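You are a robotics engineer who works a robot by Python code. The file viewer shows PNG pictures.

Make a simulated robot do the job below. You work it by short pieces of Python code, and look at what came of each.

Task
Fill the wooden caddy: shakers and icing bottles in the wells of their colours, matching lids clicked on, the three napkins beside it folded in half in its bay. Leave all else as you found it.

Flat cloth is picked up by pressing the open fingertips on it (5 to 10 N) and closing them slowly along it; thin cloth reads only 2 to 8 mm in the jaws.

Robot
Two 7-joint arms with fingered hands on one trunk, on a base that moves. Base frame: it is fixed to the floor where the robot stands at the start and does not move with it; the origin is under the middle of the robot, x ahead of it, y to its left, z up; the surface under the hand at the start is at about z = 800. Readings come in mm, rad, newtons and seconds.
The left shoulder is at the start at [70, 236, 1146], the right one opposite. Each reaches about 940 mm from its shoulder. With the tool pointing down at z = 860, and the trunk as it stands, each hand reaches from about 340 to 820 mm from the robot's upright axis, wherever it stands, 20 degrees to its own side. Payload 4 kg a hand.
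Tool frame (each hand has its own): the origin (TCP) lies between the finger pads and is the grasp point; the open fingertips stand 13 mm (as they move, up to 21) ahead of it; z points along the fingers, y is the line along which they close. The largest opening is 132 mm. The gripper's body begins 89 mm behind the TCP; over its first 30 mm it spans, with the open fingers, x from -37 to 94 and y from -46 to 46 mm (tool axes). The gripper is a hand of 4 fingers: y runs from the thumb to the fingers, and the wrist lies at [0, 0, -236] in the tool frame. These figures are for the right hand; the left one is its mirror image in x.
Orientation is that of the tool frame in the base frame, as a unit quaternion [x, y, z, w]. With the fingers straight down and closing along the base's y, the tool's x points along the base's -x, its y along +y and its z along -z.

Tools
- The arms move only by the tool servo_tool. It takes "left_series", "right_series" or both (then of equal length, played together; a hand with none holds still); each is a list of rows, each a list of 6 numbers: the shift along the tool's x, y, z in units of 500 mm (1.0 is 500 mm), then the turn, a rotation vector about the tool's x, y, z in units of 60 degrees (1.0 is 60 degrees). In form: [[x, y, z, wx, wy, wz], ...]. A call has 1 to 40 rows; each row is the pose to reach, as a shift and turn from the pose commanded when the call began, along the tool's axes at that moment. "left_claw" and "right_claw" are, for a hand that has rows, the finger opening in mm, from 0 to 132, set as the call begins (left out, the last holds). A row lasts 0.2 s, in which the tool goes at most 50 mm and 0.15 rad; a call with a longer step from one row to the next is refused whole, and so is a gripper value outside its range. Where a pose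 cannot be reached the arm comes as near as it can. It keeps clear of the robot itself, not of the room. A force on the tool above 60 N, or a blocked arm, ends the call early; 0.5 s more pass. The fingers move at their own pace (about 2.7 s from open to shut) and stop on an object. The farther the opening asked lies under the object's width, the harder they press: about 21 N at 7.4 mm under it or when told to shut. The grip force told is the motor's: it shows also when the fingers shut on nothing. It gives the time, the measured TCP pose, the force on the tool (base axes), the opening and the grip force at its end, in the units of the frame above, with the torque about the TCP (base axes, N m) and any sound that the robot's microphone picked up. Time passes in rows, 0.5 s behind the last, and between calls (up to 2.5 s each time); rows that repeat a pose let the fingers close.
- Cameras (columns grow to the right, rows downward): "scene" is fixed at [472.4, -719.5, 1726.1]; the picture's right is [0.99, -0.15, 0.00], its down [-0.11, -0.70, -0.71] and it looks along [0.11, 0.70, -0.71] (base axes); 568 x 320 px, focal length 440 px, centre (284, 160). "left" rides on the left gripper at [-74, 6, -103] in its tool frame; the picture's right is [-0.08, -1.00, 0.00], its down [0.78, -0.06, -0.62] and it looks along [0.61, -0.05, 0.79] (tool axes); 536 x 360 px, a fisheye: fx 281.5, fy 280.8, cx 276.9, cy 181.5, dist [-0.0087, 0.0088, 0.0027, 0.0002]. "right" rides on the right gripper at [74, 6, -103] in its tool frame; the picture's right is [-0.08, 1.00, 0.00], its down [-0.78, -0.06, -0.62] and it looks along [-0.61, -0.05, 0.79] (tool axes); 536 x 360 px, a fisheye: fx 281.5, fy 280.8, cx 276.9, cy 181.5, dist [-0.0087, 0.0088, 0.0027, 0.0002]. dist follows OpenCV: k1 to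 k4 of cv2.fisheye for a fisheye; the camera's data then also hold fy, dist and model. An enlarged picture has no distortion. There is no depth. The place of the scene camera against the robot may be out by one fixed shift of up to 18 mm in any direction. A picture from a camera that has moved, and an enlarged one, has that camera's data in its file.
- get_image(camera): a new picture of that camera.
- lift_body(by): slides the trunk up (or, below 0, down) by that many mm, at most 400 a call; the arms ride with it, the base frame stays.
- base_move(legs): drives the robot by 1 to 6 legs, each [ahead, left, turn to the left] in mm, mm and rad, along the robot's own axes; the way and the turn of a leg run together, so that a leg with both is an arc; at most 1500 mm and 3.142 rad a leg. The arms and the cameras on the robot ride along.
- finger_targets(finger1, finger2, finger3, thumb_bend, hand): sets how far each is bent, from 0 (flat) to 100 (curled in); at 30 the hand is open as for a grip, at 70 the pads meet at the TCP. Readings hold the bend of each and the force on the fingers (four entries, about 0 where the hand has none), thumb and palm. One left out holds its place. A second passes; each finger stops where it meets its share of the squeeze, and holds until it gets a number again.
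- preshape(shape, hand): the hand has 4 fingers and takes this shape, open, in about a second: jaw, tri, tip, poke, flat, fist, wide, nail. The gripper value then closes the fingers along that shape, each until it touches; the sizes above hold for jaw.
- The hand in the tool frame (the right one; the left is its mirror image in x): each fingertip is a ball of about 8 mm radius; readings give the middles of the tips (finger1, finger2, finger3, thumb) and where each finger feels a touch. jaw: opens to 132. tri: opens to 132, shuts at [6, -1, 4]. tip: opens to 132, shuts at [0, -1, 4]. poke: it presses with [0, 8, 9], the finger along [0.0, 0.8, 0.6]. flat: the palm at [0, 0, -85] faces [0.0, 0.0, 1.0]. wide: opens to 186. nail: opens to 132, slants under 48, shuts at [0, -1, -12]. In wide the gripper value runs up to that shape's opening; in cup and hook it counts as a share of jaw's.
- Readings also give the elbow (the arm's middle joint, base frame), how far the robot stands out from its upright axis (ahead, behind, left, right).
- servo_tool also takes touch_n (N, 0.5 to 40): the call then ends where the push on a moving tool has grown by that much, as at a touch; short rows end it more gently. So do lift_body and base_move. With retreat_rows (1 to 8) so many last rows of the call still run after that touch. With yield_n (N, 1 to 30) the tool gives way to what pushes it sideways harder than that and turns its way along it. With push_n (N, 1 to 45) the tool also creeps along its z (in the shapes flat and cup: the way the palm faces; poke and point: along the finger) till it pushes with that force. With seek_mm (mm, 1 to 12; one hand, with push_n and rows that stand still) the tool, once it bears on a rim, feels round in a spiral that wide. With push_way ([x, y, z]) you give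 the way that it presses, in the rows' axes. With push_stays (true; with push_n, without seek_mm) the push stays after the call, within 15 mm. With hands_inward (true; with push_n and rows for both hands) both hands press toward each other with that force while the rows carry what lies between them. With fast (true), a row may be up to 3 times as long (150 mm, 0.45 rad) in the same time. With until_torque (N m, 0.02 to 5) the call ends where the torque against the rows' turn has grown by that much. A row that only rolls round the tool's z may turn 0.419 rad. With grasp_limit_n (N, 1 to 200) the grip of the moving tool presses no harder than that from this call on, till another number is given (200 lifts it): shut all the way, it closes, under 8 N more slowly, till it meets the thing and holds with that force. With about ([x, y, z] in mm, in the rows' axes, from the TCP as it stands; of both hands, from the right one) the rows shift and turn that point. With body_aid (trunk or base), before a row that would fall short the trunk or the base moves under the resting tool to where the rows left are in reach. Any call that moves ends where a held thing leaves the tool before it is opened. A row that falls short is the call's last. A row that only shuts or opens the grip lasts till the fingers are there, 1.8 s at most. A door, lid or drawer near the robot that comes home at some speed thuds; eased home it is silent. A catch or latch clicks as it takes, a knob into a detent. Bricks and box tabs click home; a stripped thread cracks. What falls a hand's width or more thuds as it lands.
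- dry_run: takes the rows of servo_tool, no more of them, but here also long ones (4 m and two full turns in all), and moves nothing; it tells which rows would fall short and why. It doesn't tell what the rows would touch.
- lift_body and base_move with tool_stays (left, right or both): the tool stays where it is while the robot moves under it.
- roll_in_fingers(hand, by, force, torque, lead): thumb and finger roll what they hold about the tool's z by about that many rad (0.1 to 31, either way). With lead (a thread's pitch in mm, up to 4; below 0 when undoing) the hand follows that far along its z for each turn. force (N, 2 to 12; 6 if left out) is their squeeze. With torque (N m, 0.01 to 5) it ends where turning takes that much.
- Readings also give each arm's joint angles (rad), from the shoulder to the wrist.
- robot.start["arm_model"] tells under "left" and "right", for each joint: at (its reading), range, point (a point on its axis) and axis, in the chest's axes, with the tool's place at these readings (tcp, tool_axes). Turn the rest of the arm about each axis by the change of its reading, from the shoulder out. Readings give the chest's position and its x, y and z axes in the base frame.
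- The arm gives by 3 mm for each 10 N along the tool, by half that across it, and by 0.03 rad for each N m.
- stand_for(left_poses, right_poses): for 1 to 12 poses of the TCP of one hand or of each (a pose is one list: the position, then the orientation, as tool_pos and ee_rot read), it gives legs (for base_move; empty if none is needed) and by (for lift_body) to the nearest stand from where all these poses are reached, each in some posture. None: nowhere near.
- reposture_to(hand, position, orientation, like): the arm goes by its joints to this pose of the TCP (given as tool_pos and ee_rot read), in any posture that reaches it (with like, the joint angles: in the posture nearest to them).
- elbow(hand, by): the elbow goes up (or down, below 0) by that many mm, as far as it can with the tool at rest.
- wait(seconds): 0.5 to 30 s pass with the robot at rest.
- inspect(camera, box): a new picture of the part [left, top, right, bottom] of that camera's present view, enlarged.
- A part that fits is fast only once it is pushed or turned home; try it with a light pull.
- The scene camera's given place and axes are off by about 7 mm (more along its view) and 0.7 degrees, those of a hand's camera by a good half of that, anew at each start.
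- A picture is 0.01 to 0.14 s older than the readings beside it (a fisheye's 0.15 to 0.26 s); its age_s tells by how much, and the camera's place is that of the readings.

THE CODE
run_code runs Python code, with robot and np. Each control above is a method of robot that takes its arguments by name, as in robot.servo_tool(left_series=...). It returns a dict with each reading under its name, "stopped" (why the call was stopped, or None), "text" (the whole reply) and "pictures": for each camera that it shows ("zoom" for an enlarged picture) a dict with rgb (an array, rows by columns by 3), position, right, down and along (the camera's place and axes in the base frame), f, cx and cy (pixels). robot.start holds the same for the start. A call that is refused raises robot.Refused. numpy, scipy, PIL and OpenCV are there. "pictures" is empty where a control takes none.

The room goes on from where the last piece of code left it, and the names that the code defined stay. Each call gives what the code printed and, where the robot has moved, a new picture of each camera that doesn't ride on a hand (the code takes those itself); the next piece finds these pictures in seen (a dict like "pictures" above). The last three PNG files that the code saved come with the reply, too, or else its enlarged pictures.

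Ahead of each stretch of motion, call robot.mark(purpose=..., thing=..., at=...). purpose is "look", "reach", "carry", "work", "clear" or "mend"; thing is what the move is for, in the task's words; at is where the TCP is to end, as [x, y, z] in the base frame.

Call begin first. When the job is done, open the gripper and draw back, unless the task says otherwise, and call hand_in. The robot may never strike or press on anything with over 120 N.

Request:
begin()

```text
The code runs in /workdir/runs/start0.
clock: 0.0
left_tool_pos: [556.3, 370.7, 983.5]
left_ee_rot: [-0.002, 1.0, 0.0, -0.002]
left_ft_force: [0.0, 0.0, 0.0]
left_moment: [0.0, 0.0, 0.0]
left_opening: 131.7
left_grip_force: 0.0
left_shape: jaw
left_bend: [30.0, 30.0, 30.0, 30.0]
left_finger forces: [0.0, 0.0, 0.0, 0.1, 0.0, 0.1]
left_fingertips: [[-22.7, 74.0, 5.3], [-0.3, 73.7, 5.4], [22.7, 73.4, 5.3], [-0.8, -75.9, 3.8]]
left_joint angles: [2.082, -0.344, 1.873, 1.546, 1.468, 0.48, -1.152]
left_elbow: [369.1, 147.0, 1302.1]
right_tool_pos: [547.7, -124.0, 974.0]
right_ee_rot: [-0.003, 1.0, -0.002, 0.001]
right_ft_force: [0.0, 0.0, 0.0]
right_moment: [0.0, 0.0, 0.0]
right_opening: 132.0
right_grip_force: 0.1
right_shape: jaw
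right_bend: [30.0, 30.0, 30.0, 30.0]
right_finger forces: [0.1, 0.0, 0.0, 0.0, 0.0, 0.0]
right_fingertips: [[22.7, 74.4, 4.6], [-0.2, 74.6, 5.0], [-22.8, 74.3, 5.0], [-0.2, -75.7, 3.9]]
right_joint angles: [2.077, 0.419, -1.873, 1.63, -1.463, 0.447, 1.161]
right_elbow: [363.0, -349.1, 1296.9]
trunk travel left (down, up): [-625.0, 315.0]
robot x, y, heading: [-1.3, 1.3, 0.001]
stands out: [660.0, 290.0, 460.0, 420.0]
chest position: [4.6, 0.3, 1145.7]
chest axes: [[1.0, 0.0, -0.0041], [0.0, 1.0, -0.0001], [0.0041, 0.0001, 1.0]]
at 0 s; pictures: scene
```

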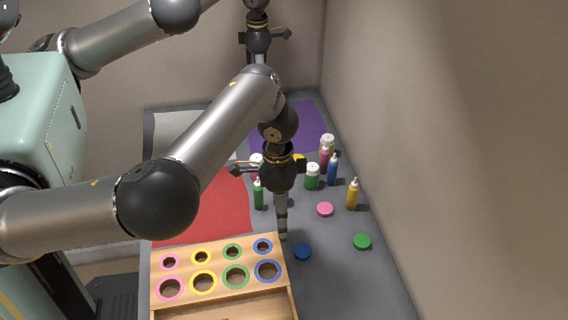

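```python
from PIL import Image
import cv2, json
def save(p,name,scale=1):
    im=Image.fromarray(np.asarray(p['rgb']).astype(np.uint8))
    if scale!=1: im=im.resize((int(im.width*scale),int(im.height*scale)),Image.LANCZOS)
    im.save(name)
print(robot.start.keys())
print(robot.start['arm_model'])
P0={}
for c in ['scene','left','right']:
    r=robot.get_image(camera=c)
    p=r['pictures'][c]
    P0[c]=p
    print({k:v for k,v in p.items() if k!='rgb'})
    save(p,c+'0.png',2)
```

```text
dict_keys(['stopped', 'text', 'clock', 'left_tool_pos', 'left_ee_rot', 'left_ft_force', 'left_moment', 'left_opening', 'left_grip_force', 'left_shape', 'left_bend', 'left_finger forces', 'left_fingertips', 'left_joint angles', 'left_elbow', 'right_tool_pos', 'right_ee_rot', 'right_ft_force', 'right_moment', 'right_opening', 'right_grip_force', 'right_shape', 'right_bend', 'right_finger forces', 'right_fingertips', 'right_joint angles', 'right_elbow', 'trunk travel left (down, up)', 'robot x, y, heading', 'stands out', 'chest position', 'chest axes', 'pictures', 'arm_model'])
{'left': {'at': [2.08148, -0.34348, 1.87204, 1.54566, 1.46782, 0.48084, -1.15122], 'range': [[-1.15192, 2.96706], [-0.40143, 2.56563], [-2.56563, 2.56563], [0.03491, 2.51327], [-1.46608, 1.46608], [-2.00713, 2.00713], [-3.00197, 3.00197]], 'point': [[65.3, 162.1, 0.6], [65.3, 235.4, 0.6], [150.7, 200.3, 48.9], [363.4, 146.6, 158.4], [513.8, 384.9, 148.3], [547.3, 370.2, 78.9], [547.6, 370.3, 23.9]], 'axis': [[0.0, -1.0, -0.0001], [-0.4923, -0.0001, 0.8704], [-0.8196, 0.3367, -0.4635], [-0.3832, 0.2793, 0.8804], [-0.8087, 0.3592, -0.4659], [0.4046, 0.9145, 0.0028], [-0.0046, -0.001, 1.0]], 'slides': [False, False, False, False, False, False, False], 'tcp': [548.4, 370.5, -157.4], 'tool_axes': [[-1.0, -0.003, -0.0047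], [-0.003, 1.0, 0.001], [0.0046, 0.001, -1.0]]}, 'right': {'at': [2.07659, 0.41801, -1.87291, 1.62961, -1.46241, 0.44593, 1.15977], 'range': [[-1.15192, 2.96706], [-0.40143, 2.56563], [-2.56563, 2.56563], [0.03491, 2.51327], [-1.46608, 1.46608], [-2.00713, 2.00713], [-3.00197, 3.00197]], 'point': [[65.3, -162.4, 0.5], [65.3, -235.6, 0.5], [148.4, -277.9, 47.0], [357.6, -349.3, 153.2], [505.5, -109.7, 140.0], [537.4, -123.3, 69.6], [537.9, -123.5, 14.6]], 'axis': [[0.0, -1.0, -0.0001], [0.4881, 0.0001, -0.8728], [0.7976, -0.406, 0.446], [-0.3606, 0.2718, 0.8922], [0.8247, -0.354, 0.4411], [0.3942, 0.919, 0.0005], [0.0102, -0.0038, -0.9999]], 'slides': [False, False, False, False, False, False, False], 'tcp': [539.8, -124.2, -166.7], 'tool_axes': [[-0.9999, -0.0058, -0.0101], [-0.0057, 1.0, -0.0039], [0.0102, -0.0038, -0.9999]]}}
{'position': array([ 472.4, -719.5, 1726.1]), 'right': array([ 0.9886, -0.1507,  0.    ]), 'down': array([-0.1066, -0.699 , -0.7072]), 'along': array([ 0.1066,  0.6991, -0.707 ]), 'f': 439.6, 'cx': 284.0, 'cy': 160.0, 'age_s': 0.083}
{'position': array([ 631.3,  376.4, 1086.1]), 'right': array([ 0.0805, -0.9968, -0.0025]), 'down': array([-0.782 , -0.0648,  0.62  ]), 'along': array([-0.618 , -0.0479, -0.7847]), 'f': 281.5, 'cx': 276.9, 'cy': 181.5, 'fy': 280.8, 'dist': array([-0.0087,  0.0088,  0.0027,  0.0002]), 'model': 'fisheye', 'age_s': 0.182}
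{'position': array([ 473.3, -118.8, 1076.3]), 'right': array([ 0.0715,  0.9974, -0.0024]), 'down': array([ 0.7845, -0.0549,  0.6177]), 'along': array([ 0.616 , -0.046 , -0.7864]), 'f': 281.5, 'cx': 276.9, 'cy': 181.5, 'fy': 280.8, 'dist': array([-0.0087,  0.0088,  0.0027,  0.0002]), 'model': 'fisheye', 'age_s': 0.203}
at 0 s; pictures: scene0.png, left0.png, right0.png
```

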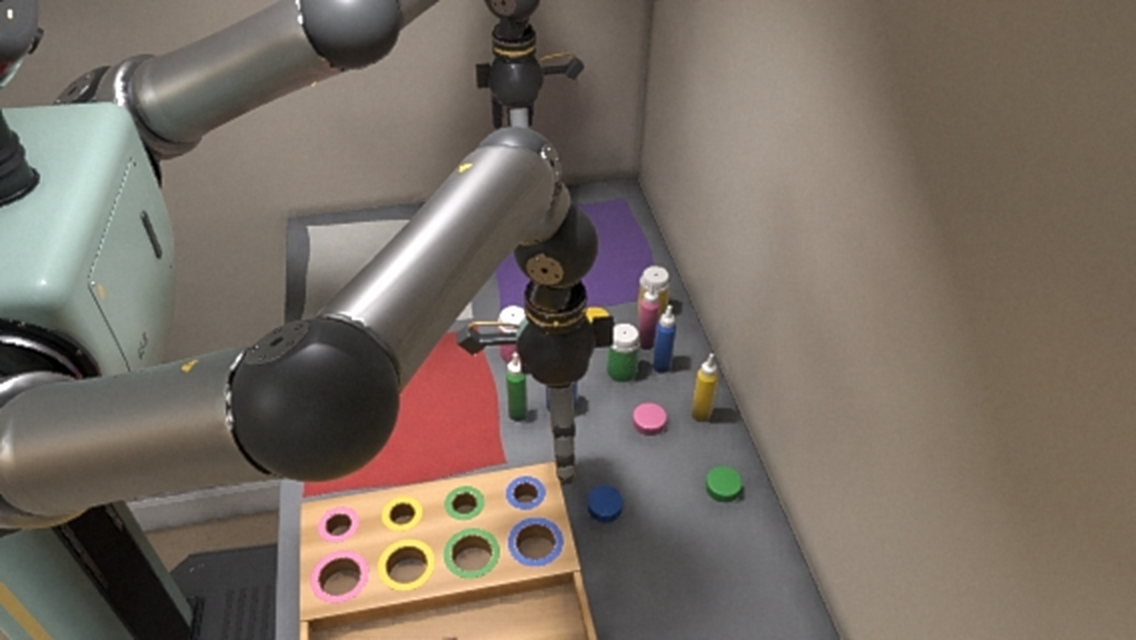

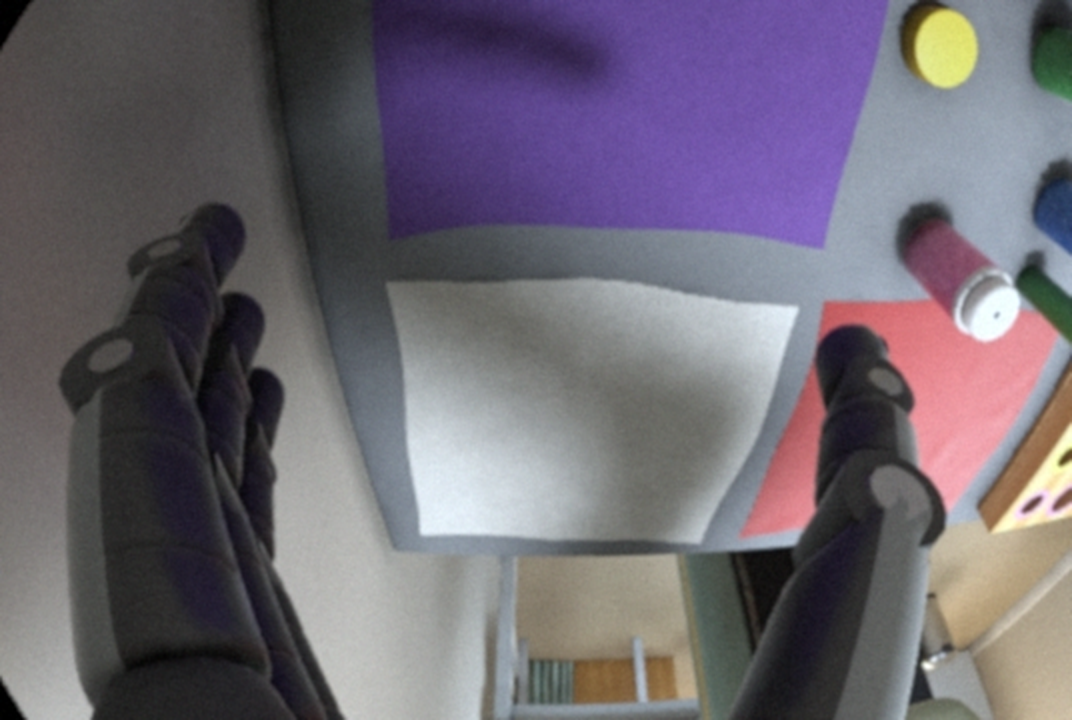

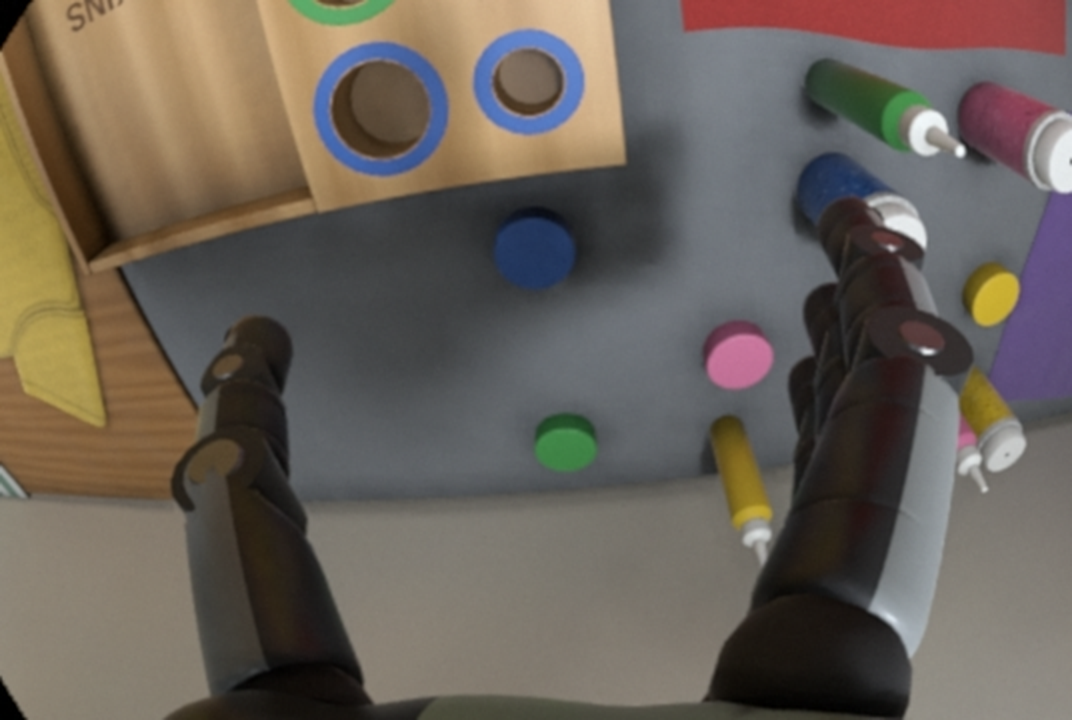

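```python
Z={}
def zoom(cam,box,name):
    r=robot.inspect(camera=cam,box=box)
    p=r['pictures']['zoom']
    Z[name]=p
    save(p,name+'.png')
    print(name,p['rgb'].shape,{k:v for k,v in p.items() if k!='rgb'})
    return p
zoom('scene',[235,120,385,220],'s_a')
zoom('scene',[140,215,310,320],'s_b')
zoom('scene',[280,180,400,270],'s_c')
```

```text
s_a (320, 568, 3) {'position': array([ 472.4, -719.5, 1726.1]), 'right': array([ 0.9886, -0.1507,  0.    ]), 'down': array([-0.1066, -0.699 , -0.7072]), 'along': array([ 0.1066,  0.6991, -0.707 ]), 'f': 1406.7, 'cx': 200.8, 'cy': 128.0, 'age_s': 0.083}
s_b (320, 568, 3) {'position': array([ 472.4, -719.5, 1726.1]), 'right': array([ 0.9886, -0.1507,  0.    ]), 'down': array([-0.1066, -0.699 , -0.7072]), 'along': array([ 0.1066,  0.6991, -0.707 ]), 'f': 1339.7, 'cx': 463.8, 'cy': -167.6, 'age_s': 0.083}
s_c (320, 568, 3) {'position': array([ 472.4, -719.5, 1726.1]), 'right': array([ 0.9886, -0.1507,  0.    ]), 'down': array([-0.1066, -0.699 , -0.7072]), 'along': array([ 0.1066,  0.6991, -0.707 ]), 'f': 1563.0, 'cx': 84.9, 'cy': -71.1, 'age_s': 0.083}
at 0 s; pictures: s_a.png, s_b.png, s_c.png
```

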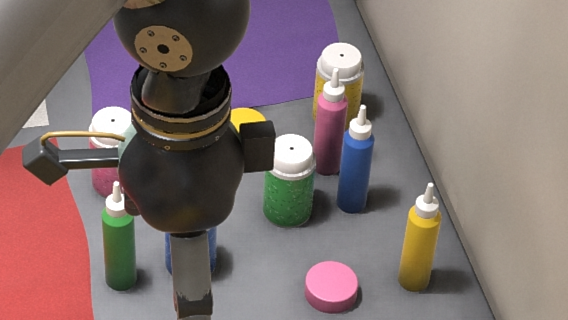

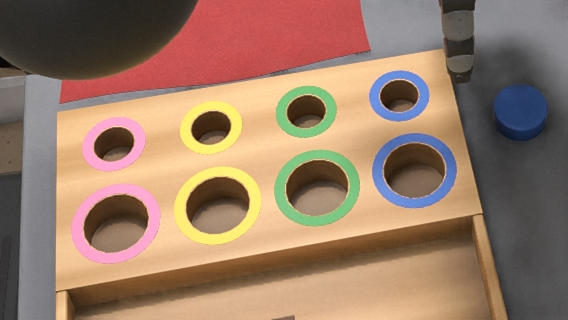

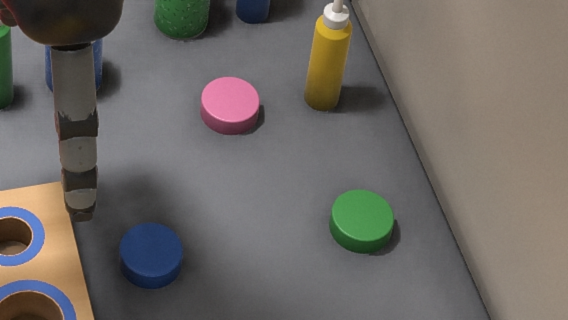

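```python
from scipy.spatial.transform import Rotation as Rot
from scipy.optimize import least_squares
np.set_printoptions(precision=2,suppress=True,linewidth=160)
def proj(p,X):
    X=np.atleast_2d(np.asarray(X,float))-p['position']
    x=X@p['right'];y=X@p['down'];z=X@p['along']
    if p.get('model')=='fisheye':
        r=np.hypot(x,y);th=np.arctan2(r,z);k=p['dist']
        td=th*(1+k[0]*th**2+k[1]*th**4+k[2]*th**6+k[3]*th**8)
        s=td/np.maximum(r,1e-9)
        return np.stack([p['f']*x*s+p['cx'],p['fy']*y*s+p['cy']],1)
    return np.stack([p['f']*x/z+p['cx'],p.get('fy',p['f'])*y/z+p['cy']],1)
def ray(p,u,v):
    a=(u-p['cx'])/p['f'];b=(v-p['cy'])/p.get('fy',p['f'])
    if p.get('model')=='fisheye':
        td=np.hypot(a,b);th=td;k=p['dist']
        for _ in range(20):
            th=td/(1+k[0]*th**2+k[1]*th**4+k[2]*th**6+k[3]*th**8)
        s=np.sin(th)/max(td,1e-9)
        d=a*s*p['right']+b*s*p['down']+np.cos(th)*p['along']
    else:
        d=a*p['right']+b*p['down']+p['along']
    return d/np.linalg.norm(d)
def onz(p,u,v,z):
    d=ray(p,u,v);t=(z-p['position'][2])/d[2]
    return p['position']+t*d
def tri(obs):
    A=np.zeros((3,3));b=np.zeros(3)
    for p,u,v in obs:
        d=ray(p,u,v);M=np.eye(3)-np.outer(d,d);A+=M;b+=M@p['position']
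    X=np.linalg.solve(A,b)
    res=[np.linalg.norm(np.cross(X-p['position'],ray(p,u,v))) for p,u,v in obs]
    return X,np.array(res)
def ortho(p,z,xr,yr,s=1.0,name=None,grid=50):
    # top view: image up = +x, image left = +y
    H=int((xr[1]-xr[0])*s);W=int((yr[1]-yr[0])*s)
    xs=xr[1]-(np.arange(H)+.5)/s; ys=yr[1]-(np.arange(W)+.5)/s
    X,Y=np.meshgrid(xs,ys,indexing='ij')
    pts=np.stack([X.ravel(),Y.ravel(),np.full(X.size,z)],1)
    uv=proj(p,pts).astype(np.float32)
    bad=((pts-p['position'])@p['along'])<=0
    uv[bad]=-100
    im=cv2.remap(np.asarray(p['rgb']).astype(np.uint8),uv[:,0].reshape(H,W)-.5,uv[:,1].reshape(H,W)-.5,cv2.INTER_CUBIC)
    im=np.ascontiguousarray(im)
    if grid:
        ov=im.copy()
        for x in range(int(np.ceil(xr[0]/grid))*grid,int(xr[1]),grid):
            r=int((xr[1]-x)*s);cv2.line(ov,(0,r),(W,r),(255,255,255),1)
        for y in range(int(np.ceil(yr[0]/grid))*grid,int(yr[1]),grid):
            c=int((yr[1]-y)*s);cv2.line(ov,(c,0),(c,H),(255,255,255),1)
        im=cv2.addWeighted(ov,.3,im,.7,0)
        for x in range(int(np.ceil(xr[0]/grid))*grid,int(xr[1]),grid):
            r=int((xr[1]-x)*s);cv2.putText(im,str(x),(2,r-2),0,.4,(0,255,255),1)
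        for y in range(int(np.ceil(yr[0]/grid))*grid,int(yr[1]),grid):
            c=int((yr[1]-y)*s);cv2.putText(im,str(y),(c+2,12),0,.4,(0,255,255),1)
    if name: Image.fromarray(im).save(name)
    return im
for c in P0: ortho(P0[c],800,(200,950),(-550,650),1.0,'o_'+c+'.png')
```

```text
at 0 s; pictures: o_scene.png, o_left.png, o_right.png
```

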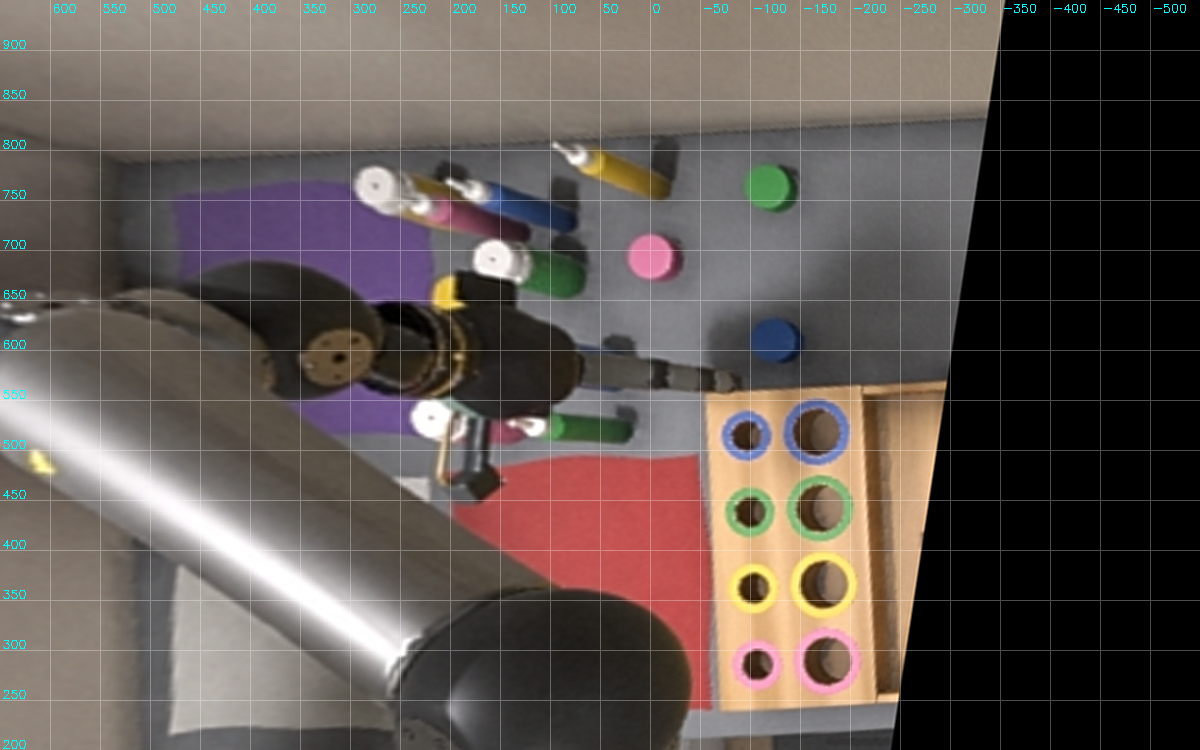

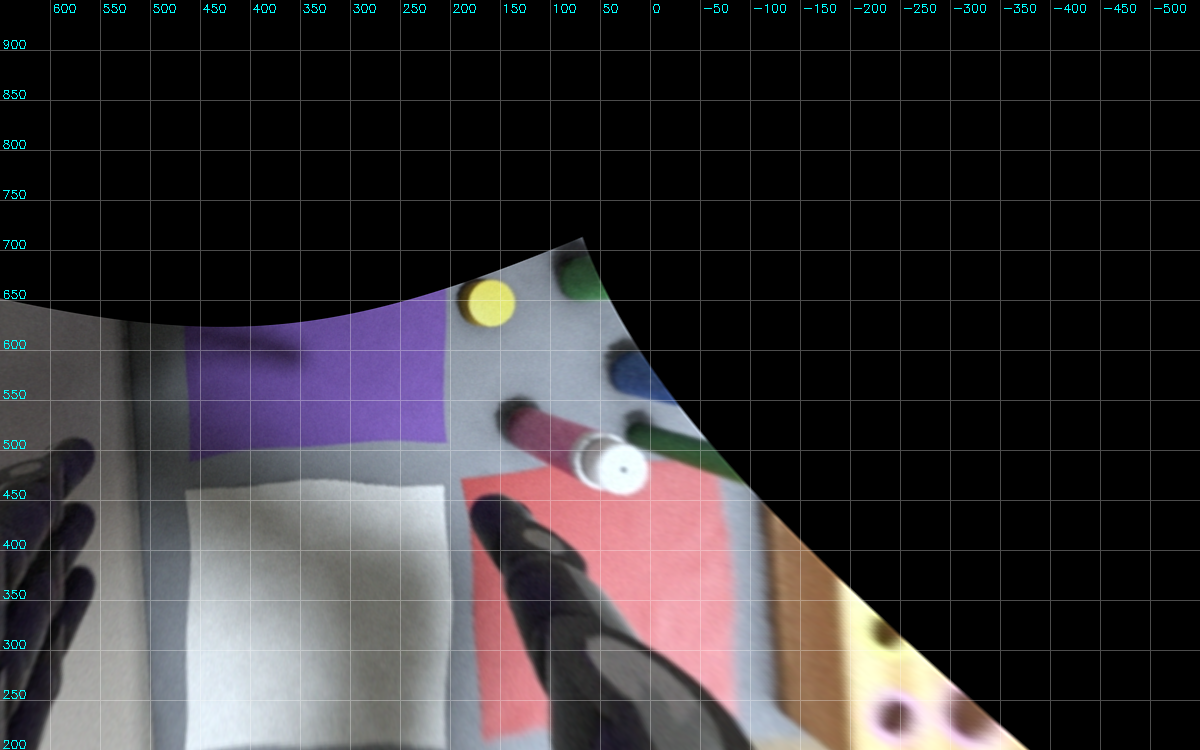

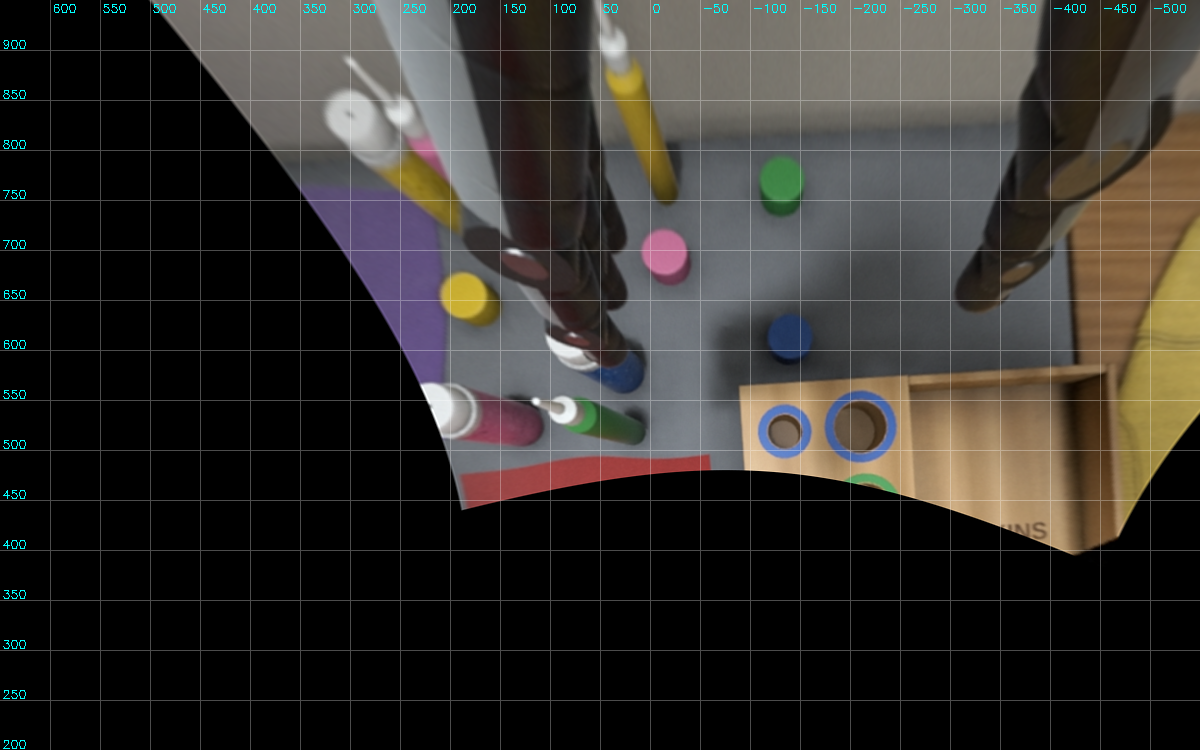

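```python
zoom('right',[0,0,220,150],'r_a')
zoom('right',[140,0,330,150],'r_b')
zoom('right',[380,10,536,140],'r_c')
```

```text
r_a (536, 536, 3) {'position': array([ 473.3, -118.8, 1076.3]), 'right': array([ 0.07,  1.  , -0.  ]), 'down': array([ 0.78, -0.05,  0.62]), 'along': array([ 0.62, -0.05, -0.79]), 'f': 264.0, 'cx': 565.9, 'cy': 565.9, 'age_s': 0.203}
r_b (536, 536, 3) {'position': array([ 473.3, -118.8, 1076.3]), 'right': array([ 0.07,  1.  , -0.  ]), 'down': array([ 0.78, -0.05,  0.62]), 'along': array([ 0.62, -0.05, -0.79]), 'f': 626.6, 'cx': 395.3, 'cy': 566.3, 'age_s': 0.203}
r_c (536, 536, 3) {'position': array([ 473.3, -118.8, 1076.3]), 'right': array([ 0.07,  1.  , -0.  ]), 'down': array([ 0.78, -0.05,  0.62]), 'along': array([ 0.62, -0.05, -0.79]), 'f': 433.5, 'cx': -168.1, 'cy': 535.2, 'age_s': 0.203}
at 0 s; pictures: r_a.png, r_b.png, r_c.png
```

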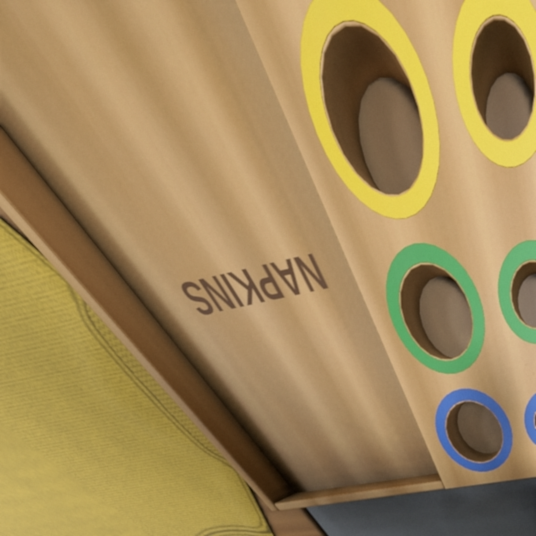

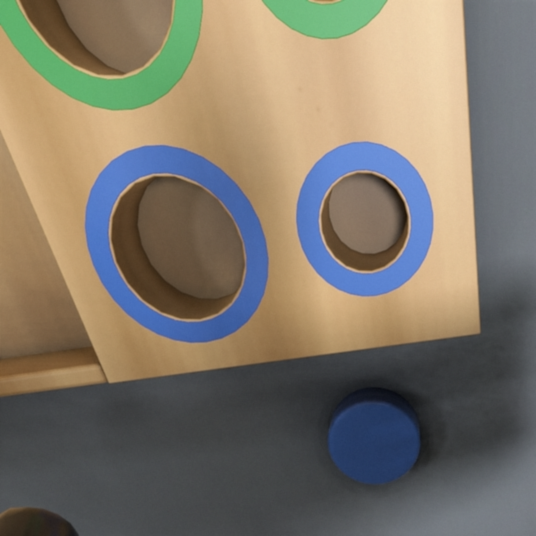

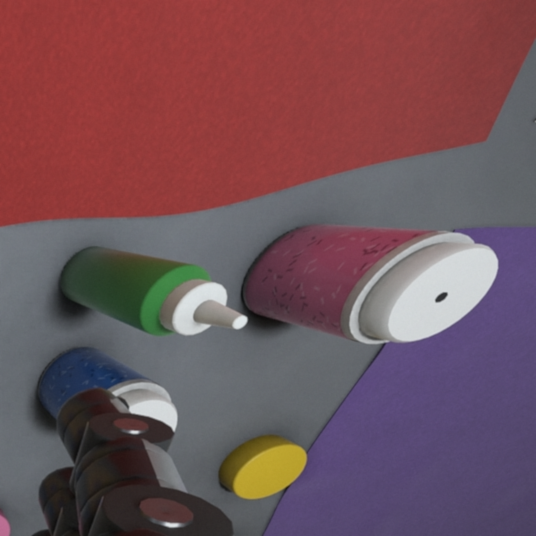

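```python
zoom('right',[240,140,420,300],'r_d')
zoom('right',[440,120,536,260],'r_e')
zoom('left',[430,0,536,180],'l_a')
```

```text
r_d (536, 536, 3) {'position': array([ 473.3, -118.8, 1076.3]), 'right': array([ 0.07,  1.  , -0.  ]), 'down': array([ 0.78, -0.05,  0.62]), 'along': array([ 0.62, -0.05, -0.79]), 'f': 724.4, 'cx': 101.6, 'cy': 146.8, 'age_s': 0.203}
r_e (536, 536, 3) {'position': array([ 473.3, -118.8, 1076.3]), 'right': array([ 0.07,  1.  , -0.  ]), 'down': array([ 0.78, -0.05,  0.62]), 'along': array([ 0.62, -0.05, -0.79]), 'f': 728.5, 'cx': -469.4, 'cy': 233.1, 'age_s': 0.203}
l_a (536, 536, 3) {'position': array([ 631.3,  376.4, 1086.1]), 'right': array([ 0.08, -1.  , -0.  ]), 'down': array([-0.78, -0.06,  0.62]), 'along': array([-0.62, -0.05, -0.78]), 'f': 459.1, 'cx': -254.9, 'cy': 538.6, 'age_s': 0.182}
at 0 s; pictures: r_d.png, r_e.png, l_a.png
```

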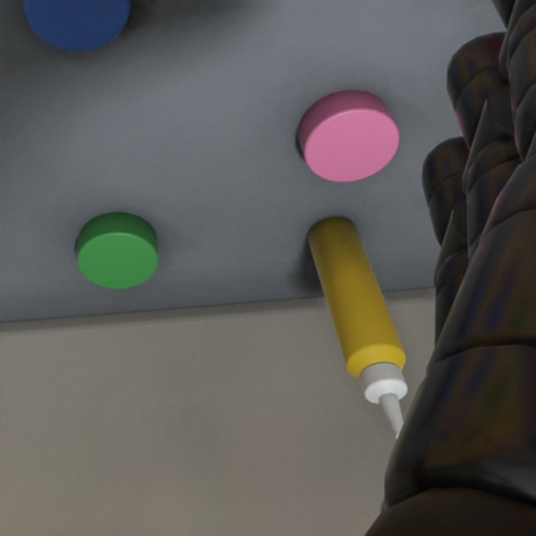

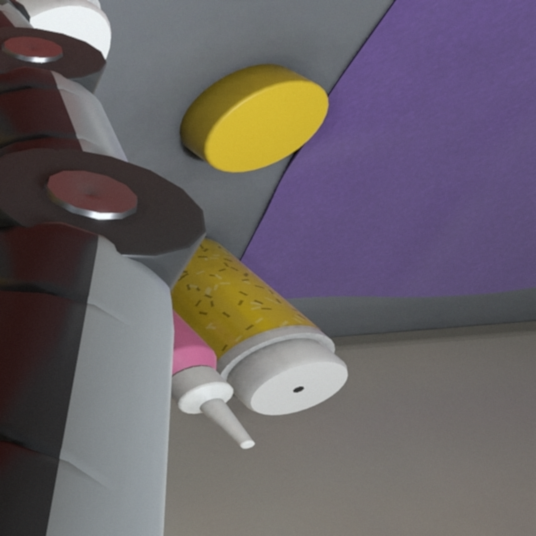

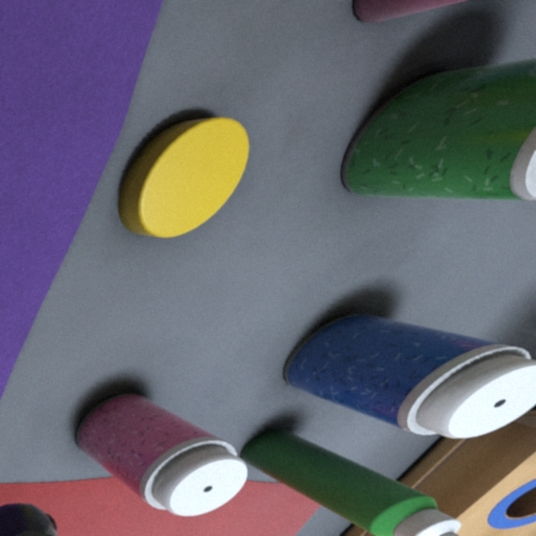

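```python
F={'pinkS':[('s_a',113,121),('r_c',441,297),('l_a',207,489)],
'pinkS_rl':[('r_c',441,297),('l_a',207,489)],
'yelS':[('s_a',342,56),('r_e',298,389)],
'grnB':[('s_a',116,184),('r_c',240,322)],
'pinkB':[('s_a',336,70),('r_e',248,444)],
'pinkL':[('s_c',230,99),('r_d',350,145)],
'grnL':[('s_c',362,215),('r_d',118,259)],
'bluL':[('s_c',151,250),('r_b',374,443)],
'yelL':[('r_e',266,126),('l_a',192,177)],
'bluW':[('s_b',414,171),('r_b',177,247)],
'bluw':[('s_b',399,95),('r_b',365,221)],
'grnW':[('s_b',317,188),('r_a',436,311)],
'yelW':[('s_b',218,205),('r_a',370,112)],
'corner_blk':[('s_b',482,213),('r_b',108,382)],
'redcorner':[('s_b',370,51)],
}
for k,v in F.items():
    if len(v)>1:
        X,res=tri([(Z[a],u,w) for a,u,w in v]);print(k,X,res)
zoom('right',[0,0,100,60],'r_f')
zoom('left',[470,150,536,290],'l_b')
zoom('left',[150,0,450,140],'l_c')
```

```text
pinkS [524.56 127.97 881.99] [5.26 5.38 1.25]
pinkS_rl [522.44 123.44 879.17] [0.75 0.75]
yelS [741.61 193.63 872.15] [2.25 2.25]
grnB [517.5   17.15 922.69] [5.25 5.25]
pinkB [719.66 132.16 913.17] [2.84 2.84]
pinkL [686.45 -18.22 817.67] [3.96 3.96]
grnL [ 756.09 -129.25  815.06] [2.8 2.8]
bluL [ 604.91 -137.45  820.49] [2.17 2.17]
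yelL [646.11 170.57 813.61] [1.59 1.59]
bluW [ 514.17 -195.15  846.23] [0.86 0.86]
bluw [ 510.37 -131.35  852.14] [1.21 1.21]
grnW [ 443.47 -198.94  847.31] [0.56 0.56]
yelW [ 373.52 -203.67  848.36] [2.69 2.69]
corner_blk [ 558.76 -235.62  844.21] [0.84 0.84]
r_f (536, 536, 3) {'position': array([ 473.3, -118.8, 1076.3]), 'right': array([ 0.07,  1.  , -0.  ]), 'down': array([ 0.78, -0.05,  0.62]), 'along': array([ 0.62, -0.05, -0.79]), 'f': 334.8, 'cx': 717.7, 'cy': 717.7, 'age_s': 0.203}
l_b (536, 536, 3) {'position': array([ 631.3,  376.4, 1086.1]), 'right': array([ 0.08, -1.  , -0.  ]), 'down': array([-0.78, -0.06,  0.62]), 'along': array([-0.62, -0.05, -0.78]), 'f': 707.6, 'cx': -527.2, 'cy': 113.6, 'age_s': 0.182}
l_c (536, 536, 3) {'position': array([ 631.3,  376.4, 1086.1]), 'right': array([ 0.08, -1.  , -0.  ]), 'down': array([-0.78, -0.06,  0.62]), 'along': array([-0.62, -0.05, -0.78]), 'f': 374.6, 'cx': 215.7, 'cy': 464.1, 'age_s': 0.182}
at 0 s; pictures: r_f.png, l_b.png, l_c.png
```

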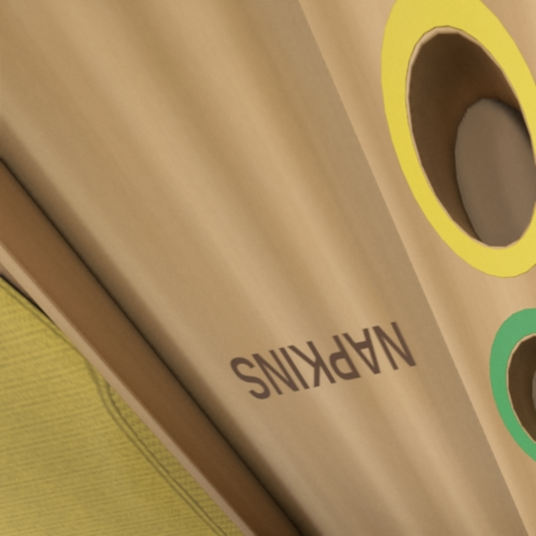

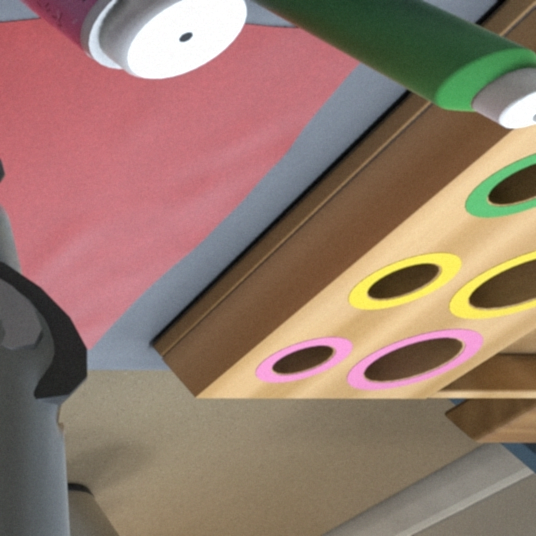

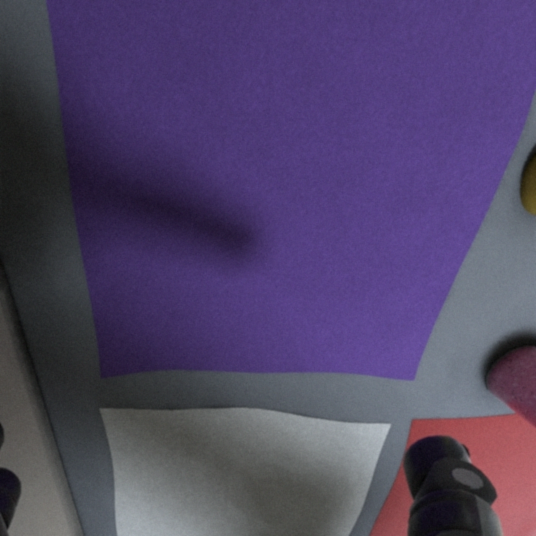

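```python
def zoom_at(cam,X,half,name=None,ref=None,quiet=True):
    p=ref if ref is not None else robot.get_image(camera=cam)['pictures'][cam]
    u,v=proj(p,X)[0]
    H,W=p['rgb'].shape[:2]
    hw=half*(W/H if cam=='scene' else 1)
    box=[max(0,u-hw),max(0,v-half),min(W,u+hw),min(H,v+half)]
    box=[int(round(b)) for b in box]
    q=robot.inspect(camera=cam,box=box)['pictures']['zoom']
    if name: Z[name]=q
    return q
def montage(ims,name,cols=2,scale=1):
    ims=[np.asarray(i['rgb'] if isinstance(i,dict) else i).astype(np.uint8) for i in ims]
    h=max(i.shape[0] for i in ims);w=max(i.shape[1] for i in ims)
    rows=(len(ims)+cols-1)//cols
    M=np.zeros((rows*h,cols*w,3),np.uint8)
    for k,i in enumerate(ims):
        M[(k//cols)*h:(k//cols)*h+i.shape[0],(k%cols)*w:(k%cols)*w+i.shape[1]]=i
    im=Image.fromarray(M)
    if scale!=1: im=im.resize((int(im.width*scale),int(im.height*scale)),Image.LANCZOS)
    im.save(name)
a=zoom_at('scene',[680,85,845],27,'s_gs',P0['scene'])
b=zoom_at('scene',[735,130,865],30,'s_ys',P0['scene'])
c=zoom_at('scene',[757,-15,860],27,'s_yb',P0['scene'])
d=zoom_at('scene',[520,60,860],36,'s_gb',P0['scene'])
montage([a,b,c,d],'m1.png')
a=zoom_at('scene',[480,-170,848],27,'s_w1',P0['scene'])
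b=zoom_at('scene',[340,-180,848],27,'s_w2',P0['scene'])
c=zoom_at('scene',[548,-124,1080],90,'s_h',P0['scene'])
d=zoom_at('scene',[556,370,1100],50,'s_h2',P0['scene'])
montage([a,b,c,d],'m2.png')
```

```text
at 0 s; pictures: m1.png, m2.png
```

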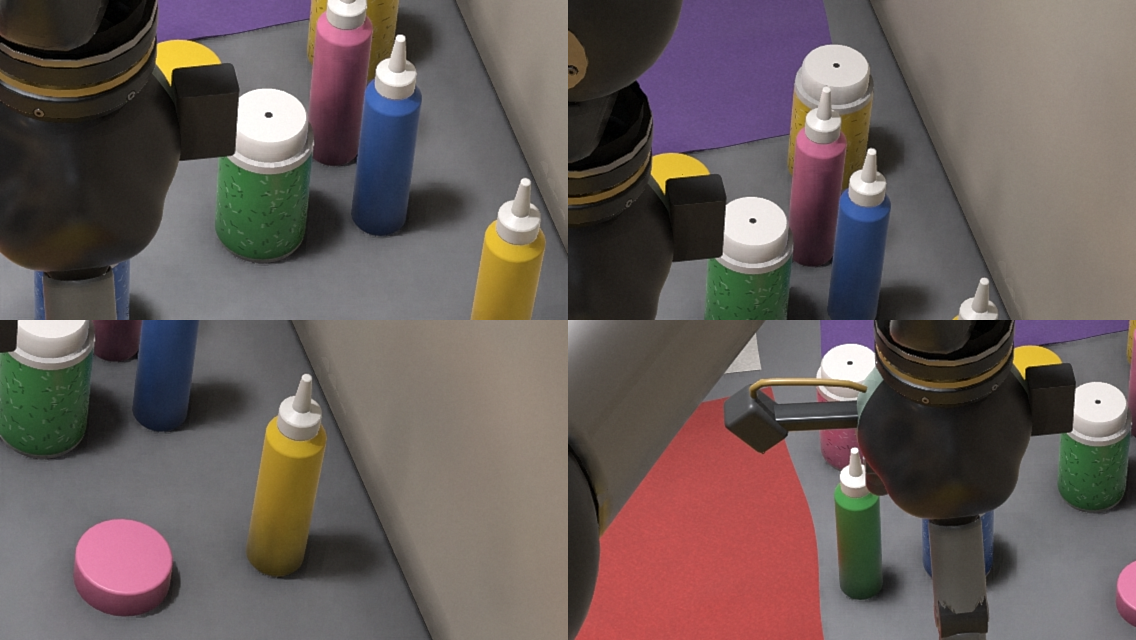

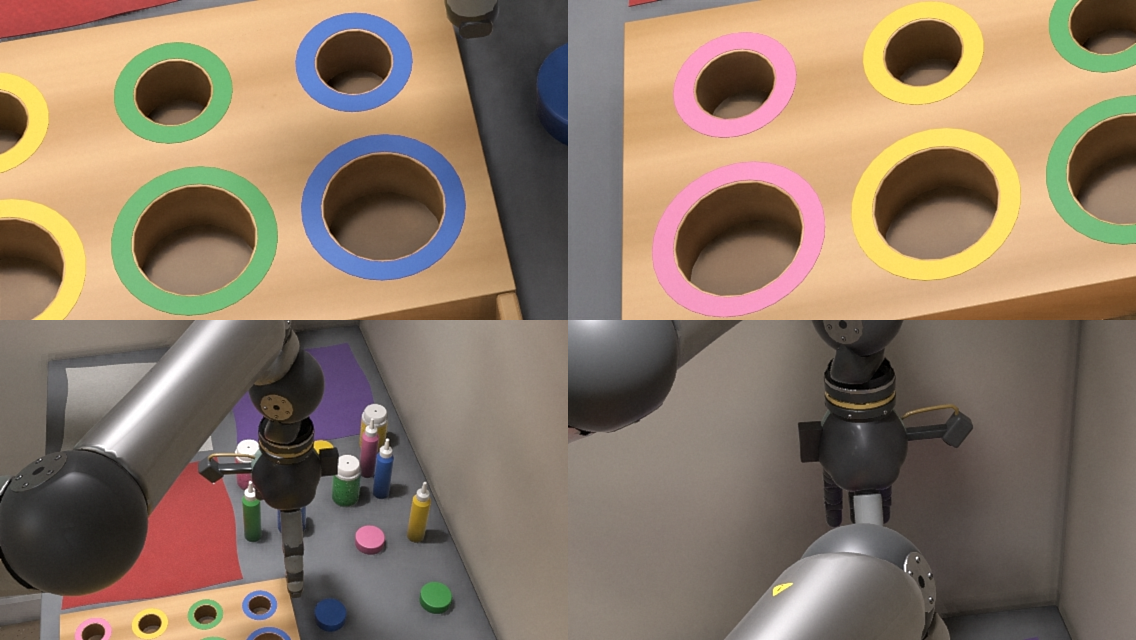

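```python
from scipy.ndimage import map_coordinates, gaussian_filter
def circ(c,r,n=72,a0=0,a1=2*np.pi):
    t=np.linspace(a0,a1,n,endpoint=False)
    return np.stack([c[0]+r*np.cos(t),c[1]+r*np.sin(t),np.full(n,c[2])],1)
def edges_on(p,pts,closed=True,w=6,minmag=8,sig=0.8):
    im=np.asarray(p['rgb']).astype(float)
    im=np.stack([gaussian_filter(im[...,k],sig) for k in range(3)],-1)
    uv=proj(p,pts)
    tg=(np.roll(uv,-1,0)-np.roll(uv,1,0)) if closed else np.gradient(uv,axis=0)
    tg/=np.linalg.norm(tg,axis=1)[:,None]+1e-9
    nr=np.stack([tg[:,1],-tg[:,0]],1)
    s=np.arange(-w,w+.01,.25);out=[]
    H,W=im.shape[:2]
    for q,n in zip(uv,nr):
        L=q+s[:,None]*n
        if L.min()<1 or L[:,0].max()>W-2 or L[:,1].max()>H-2: continue
        pr=np.stack([map_coordinates(im[...,k],[L[:,1]-.5,L[:,0]-.5],order=1) for k in range(3)],1)
        g=np.linalg.norm(pr[4:]-pr[:-4],axis=1)
        i=np.argmax(g)
        if g[i]<minmag or i==0 or i==len(g)-1: continue
        lo=max(0,i-4);hi=min(len(g),i+5)
        ww=np.maximum(g[lo:hi]-.5*g[i],0)
        ss=(s[2:-2][lo:hi]*ww).sum()/ww.sum()
        out.append(q+ss*n)
    return np.array(out)
def rays(p,uv): return np.array([ray(p,u,v) for u,v in uv])
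def onz_many(o,D,z):
    t=(z-o[2])/D[:,2]; return o+D*t[:,None]
def fit_circle_z(p,c,r,w=8,fix_r=False,iters=3,a0=0,a1=2*np.pi,minmag=8):
    c=np.array(c,float)
    for it in range(iters):
        e=edges_on(p,circ(c,r,90,a0,a1),closed=(a1-a0>6.2),w=w if it==0 else max(2.5,w/(1+it)),minmag=minmag)
        Q=onz_many(p['position'],rays(p,e),c[2])[:,:2]
        f=lambda x: np.linalg.norm(Q-x[:2],axis=1)-(r if fix_r else x[2])
        s=least_squares(f,[c[0],c[1],r],loss='cauchy',f_scale=.3)
        c[:2]=s.x[:2]
        if not fix_r: r=s.x[2]
    res=f(s.x);ok=np.abs(res)<.6
    return c,r,e[ok],np.std(res[ok]),ok.mean()
def draw(p,curves,pts=None,col=(255,0,0)):
    im=np.ascontiguousarray(np.asarray(p['rgb']).astype(np.uint8)).copy()
    for cv in curves:
        uv=proj(p,cv)-.5
        cv2.polylines(im,[np.round(uv*16).astype(np.int32)],False,col,1,cv2.LINE_AA,4)
    if pts is not None:
        for u,v in pts: cv2.circle(im,(int(u),int(v)),1,(0,255,255),-1)
    return im
W0={'bW':('s_w1',383,207,32),'bw':('s_w1',354,62,23.5),'gW':('s_w1',194,240,32),'gw':('s_w1',173,92,23.5),
    'yW':('s_w2',936-568,204,32),'yw':('s_w2',923-568,53,23.5),'pW':('s_w2',738-568,239,32),'pw':('s_w2',735-568,84,23.5)}
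OBS=[] # (name, pic, edge pixels)
for k,(n,u,v,r) in W0.items():
    c,r,e,sd,fr=fit_circle_z(Z[n],onz(Z[n],u,v,848),r,w=8)
    print(k,n,c,round(r,2),round(sd,2),round(fr,2)); OBS.append((k,'scene',Z[n],e))
for k,n,u,v,r in [('bW','r_b',177,247,29),('bw','r_b',365,221,21.5),('gW','r_a',436,311,29),('yW','r_a',370,112,29)]:
    c,r,e,sd,fr=fit_circle_z(Z[n],onz(Z[n],u,v,848),r,w=10)
    print(k,n,c,round(r,2),round(sd,2),round(fr,2)); OBS.append((k,'right',Z[n],e))
```

```text
bW s_w1 [ 515.41 -195.13  848.  ] 31.39 0.09 1.0
bw s_w1 [ 511.93 -128.84  848.  ] 23.38 0.08 1.0
gW s_w1 [ 443.16 -198.61  848.  ] 31.48 0.1 1.0
gw s_w1 [ 439.65 -132.29  848.  ] 23.45 0.08 1.0
yW s_w2 [ 370.69 -201.89  848.  ] 31.33 0.12 1.0
yw s_w2 [ 367.18 -135.49  848.  ] 23.32 0.12 0.94
pW s_w2 [ 298.2  -205.39  848.  ] 31.3 0.15 0.98
pw s_w2 [ 294.69 -138.84  848.  ] 23.26 0.08 1.0
bW r_b [ 514.7  -194.65  848.  ] 29.74 0.06 1.0
bw r_b [ 510.75 -131.86  848.  ] 22.19 0.04 1.0
gW r_a [ 446.25 -198.85  848.  ] 29.69 0.07 1.0
yW r_a [ 377.78 -203.23  848.  ] 29.56 0.07 1.0
at 0 s; pictures: none, as the robot has not moved
```

```python
def dot(p,u,v,w=9,dark=True):
    im=np.asarray(p['rgb']).astype(float).mean(2)
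    u0,v0=int(u)-w,int(v)-w
    sub=im[v0:v0+2*w+1,u0:u0+2*w+1]
    bg=np.median(sub);m=np.maximum((bg-sub)-0.25*(bg-sub.min()),0)
    yy,xx=np.mgrid[:sub.shape[0],:sub.shape[1]]
    return (u0+(m*xx).sum()/m.sum()+.5,v0+(m*yy).sum()/m.sum()+.5)
PT=[] # (name, cam, pic, u, v)
for k,cam,n,u,v in [('pS','scene','s_gb',850-568,363-320),('pS','right','r_c',441,297),('pS','left','l_a',207,489),('pS','left','l_b',186,37),
    ('yS','scene','s_ys',836-568,65),('yS','right','r_e',298,389),('gS','scene','s_gs',268,115),('bS','left','l_a',500,403)]:
    uv=dot(Z[n],u,v);print(k,n,uv);PT.append((k,cam,Z[n],*uv))
# napkin corners etc
qs=[]
qs.append(zoom_at('scene',[495,-50,800],27,'s_rc',P0['scene']))
qs.append(zoom_at('scene',[240,-60,800],27,'s_rc2',P0['scene']))
qs.append(zoom_at('scene',[490,215,800],27,'s_mid',P0['scene']))
qs.append(zoom_at('scene',[230,470,800],27,'s_wc',P0['scene']))
montage(qs,'m1.png')
qs=[]
qs.append(zoom_at('right',[510,-40,800],40,'r_rc',P0['right']))
qs.append(zoom_at('right',[500,185,800],40,'r_mid',P0['right']))
qs.append(zoom_at('left',[490,200,800],40,'l_mid',P0['left']))
qs.append(zoom_at('left',[220,190,800],35,'l_near',P0['left']))
montage(qs,'m2.png')
```

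```text
pS s_gb (np.float64(281.9670835158708), np.float64(43.015830976940535))
pS r_c (np.float64(441.4279772796156), np.float64(297.30019756855967))
pS l_a (np.float64(208.00987108258266), np.float64(489.0286423215923))
pS l_b (np.float64(185.96468523060645), np.float64(37.201130188044054))
yS s_ys (np.float64(268.37101617416226), np.float64(65.44772401555996))
yS r_e (np.float64(298.56356405406024), np.float64(389.542869840691))
gS s_gs (np.float64(268.7297642288632), np.float64(115.0113004955699))
bS l_a (np.float64(499.88778516193514), np.float64(403.4028038366445))
at 0 s; pictures: m1.png, m2.png
```

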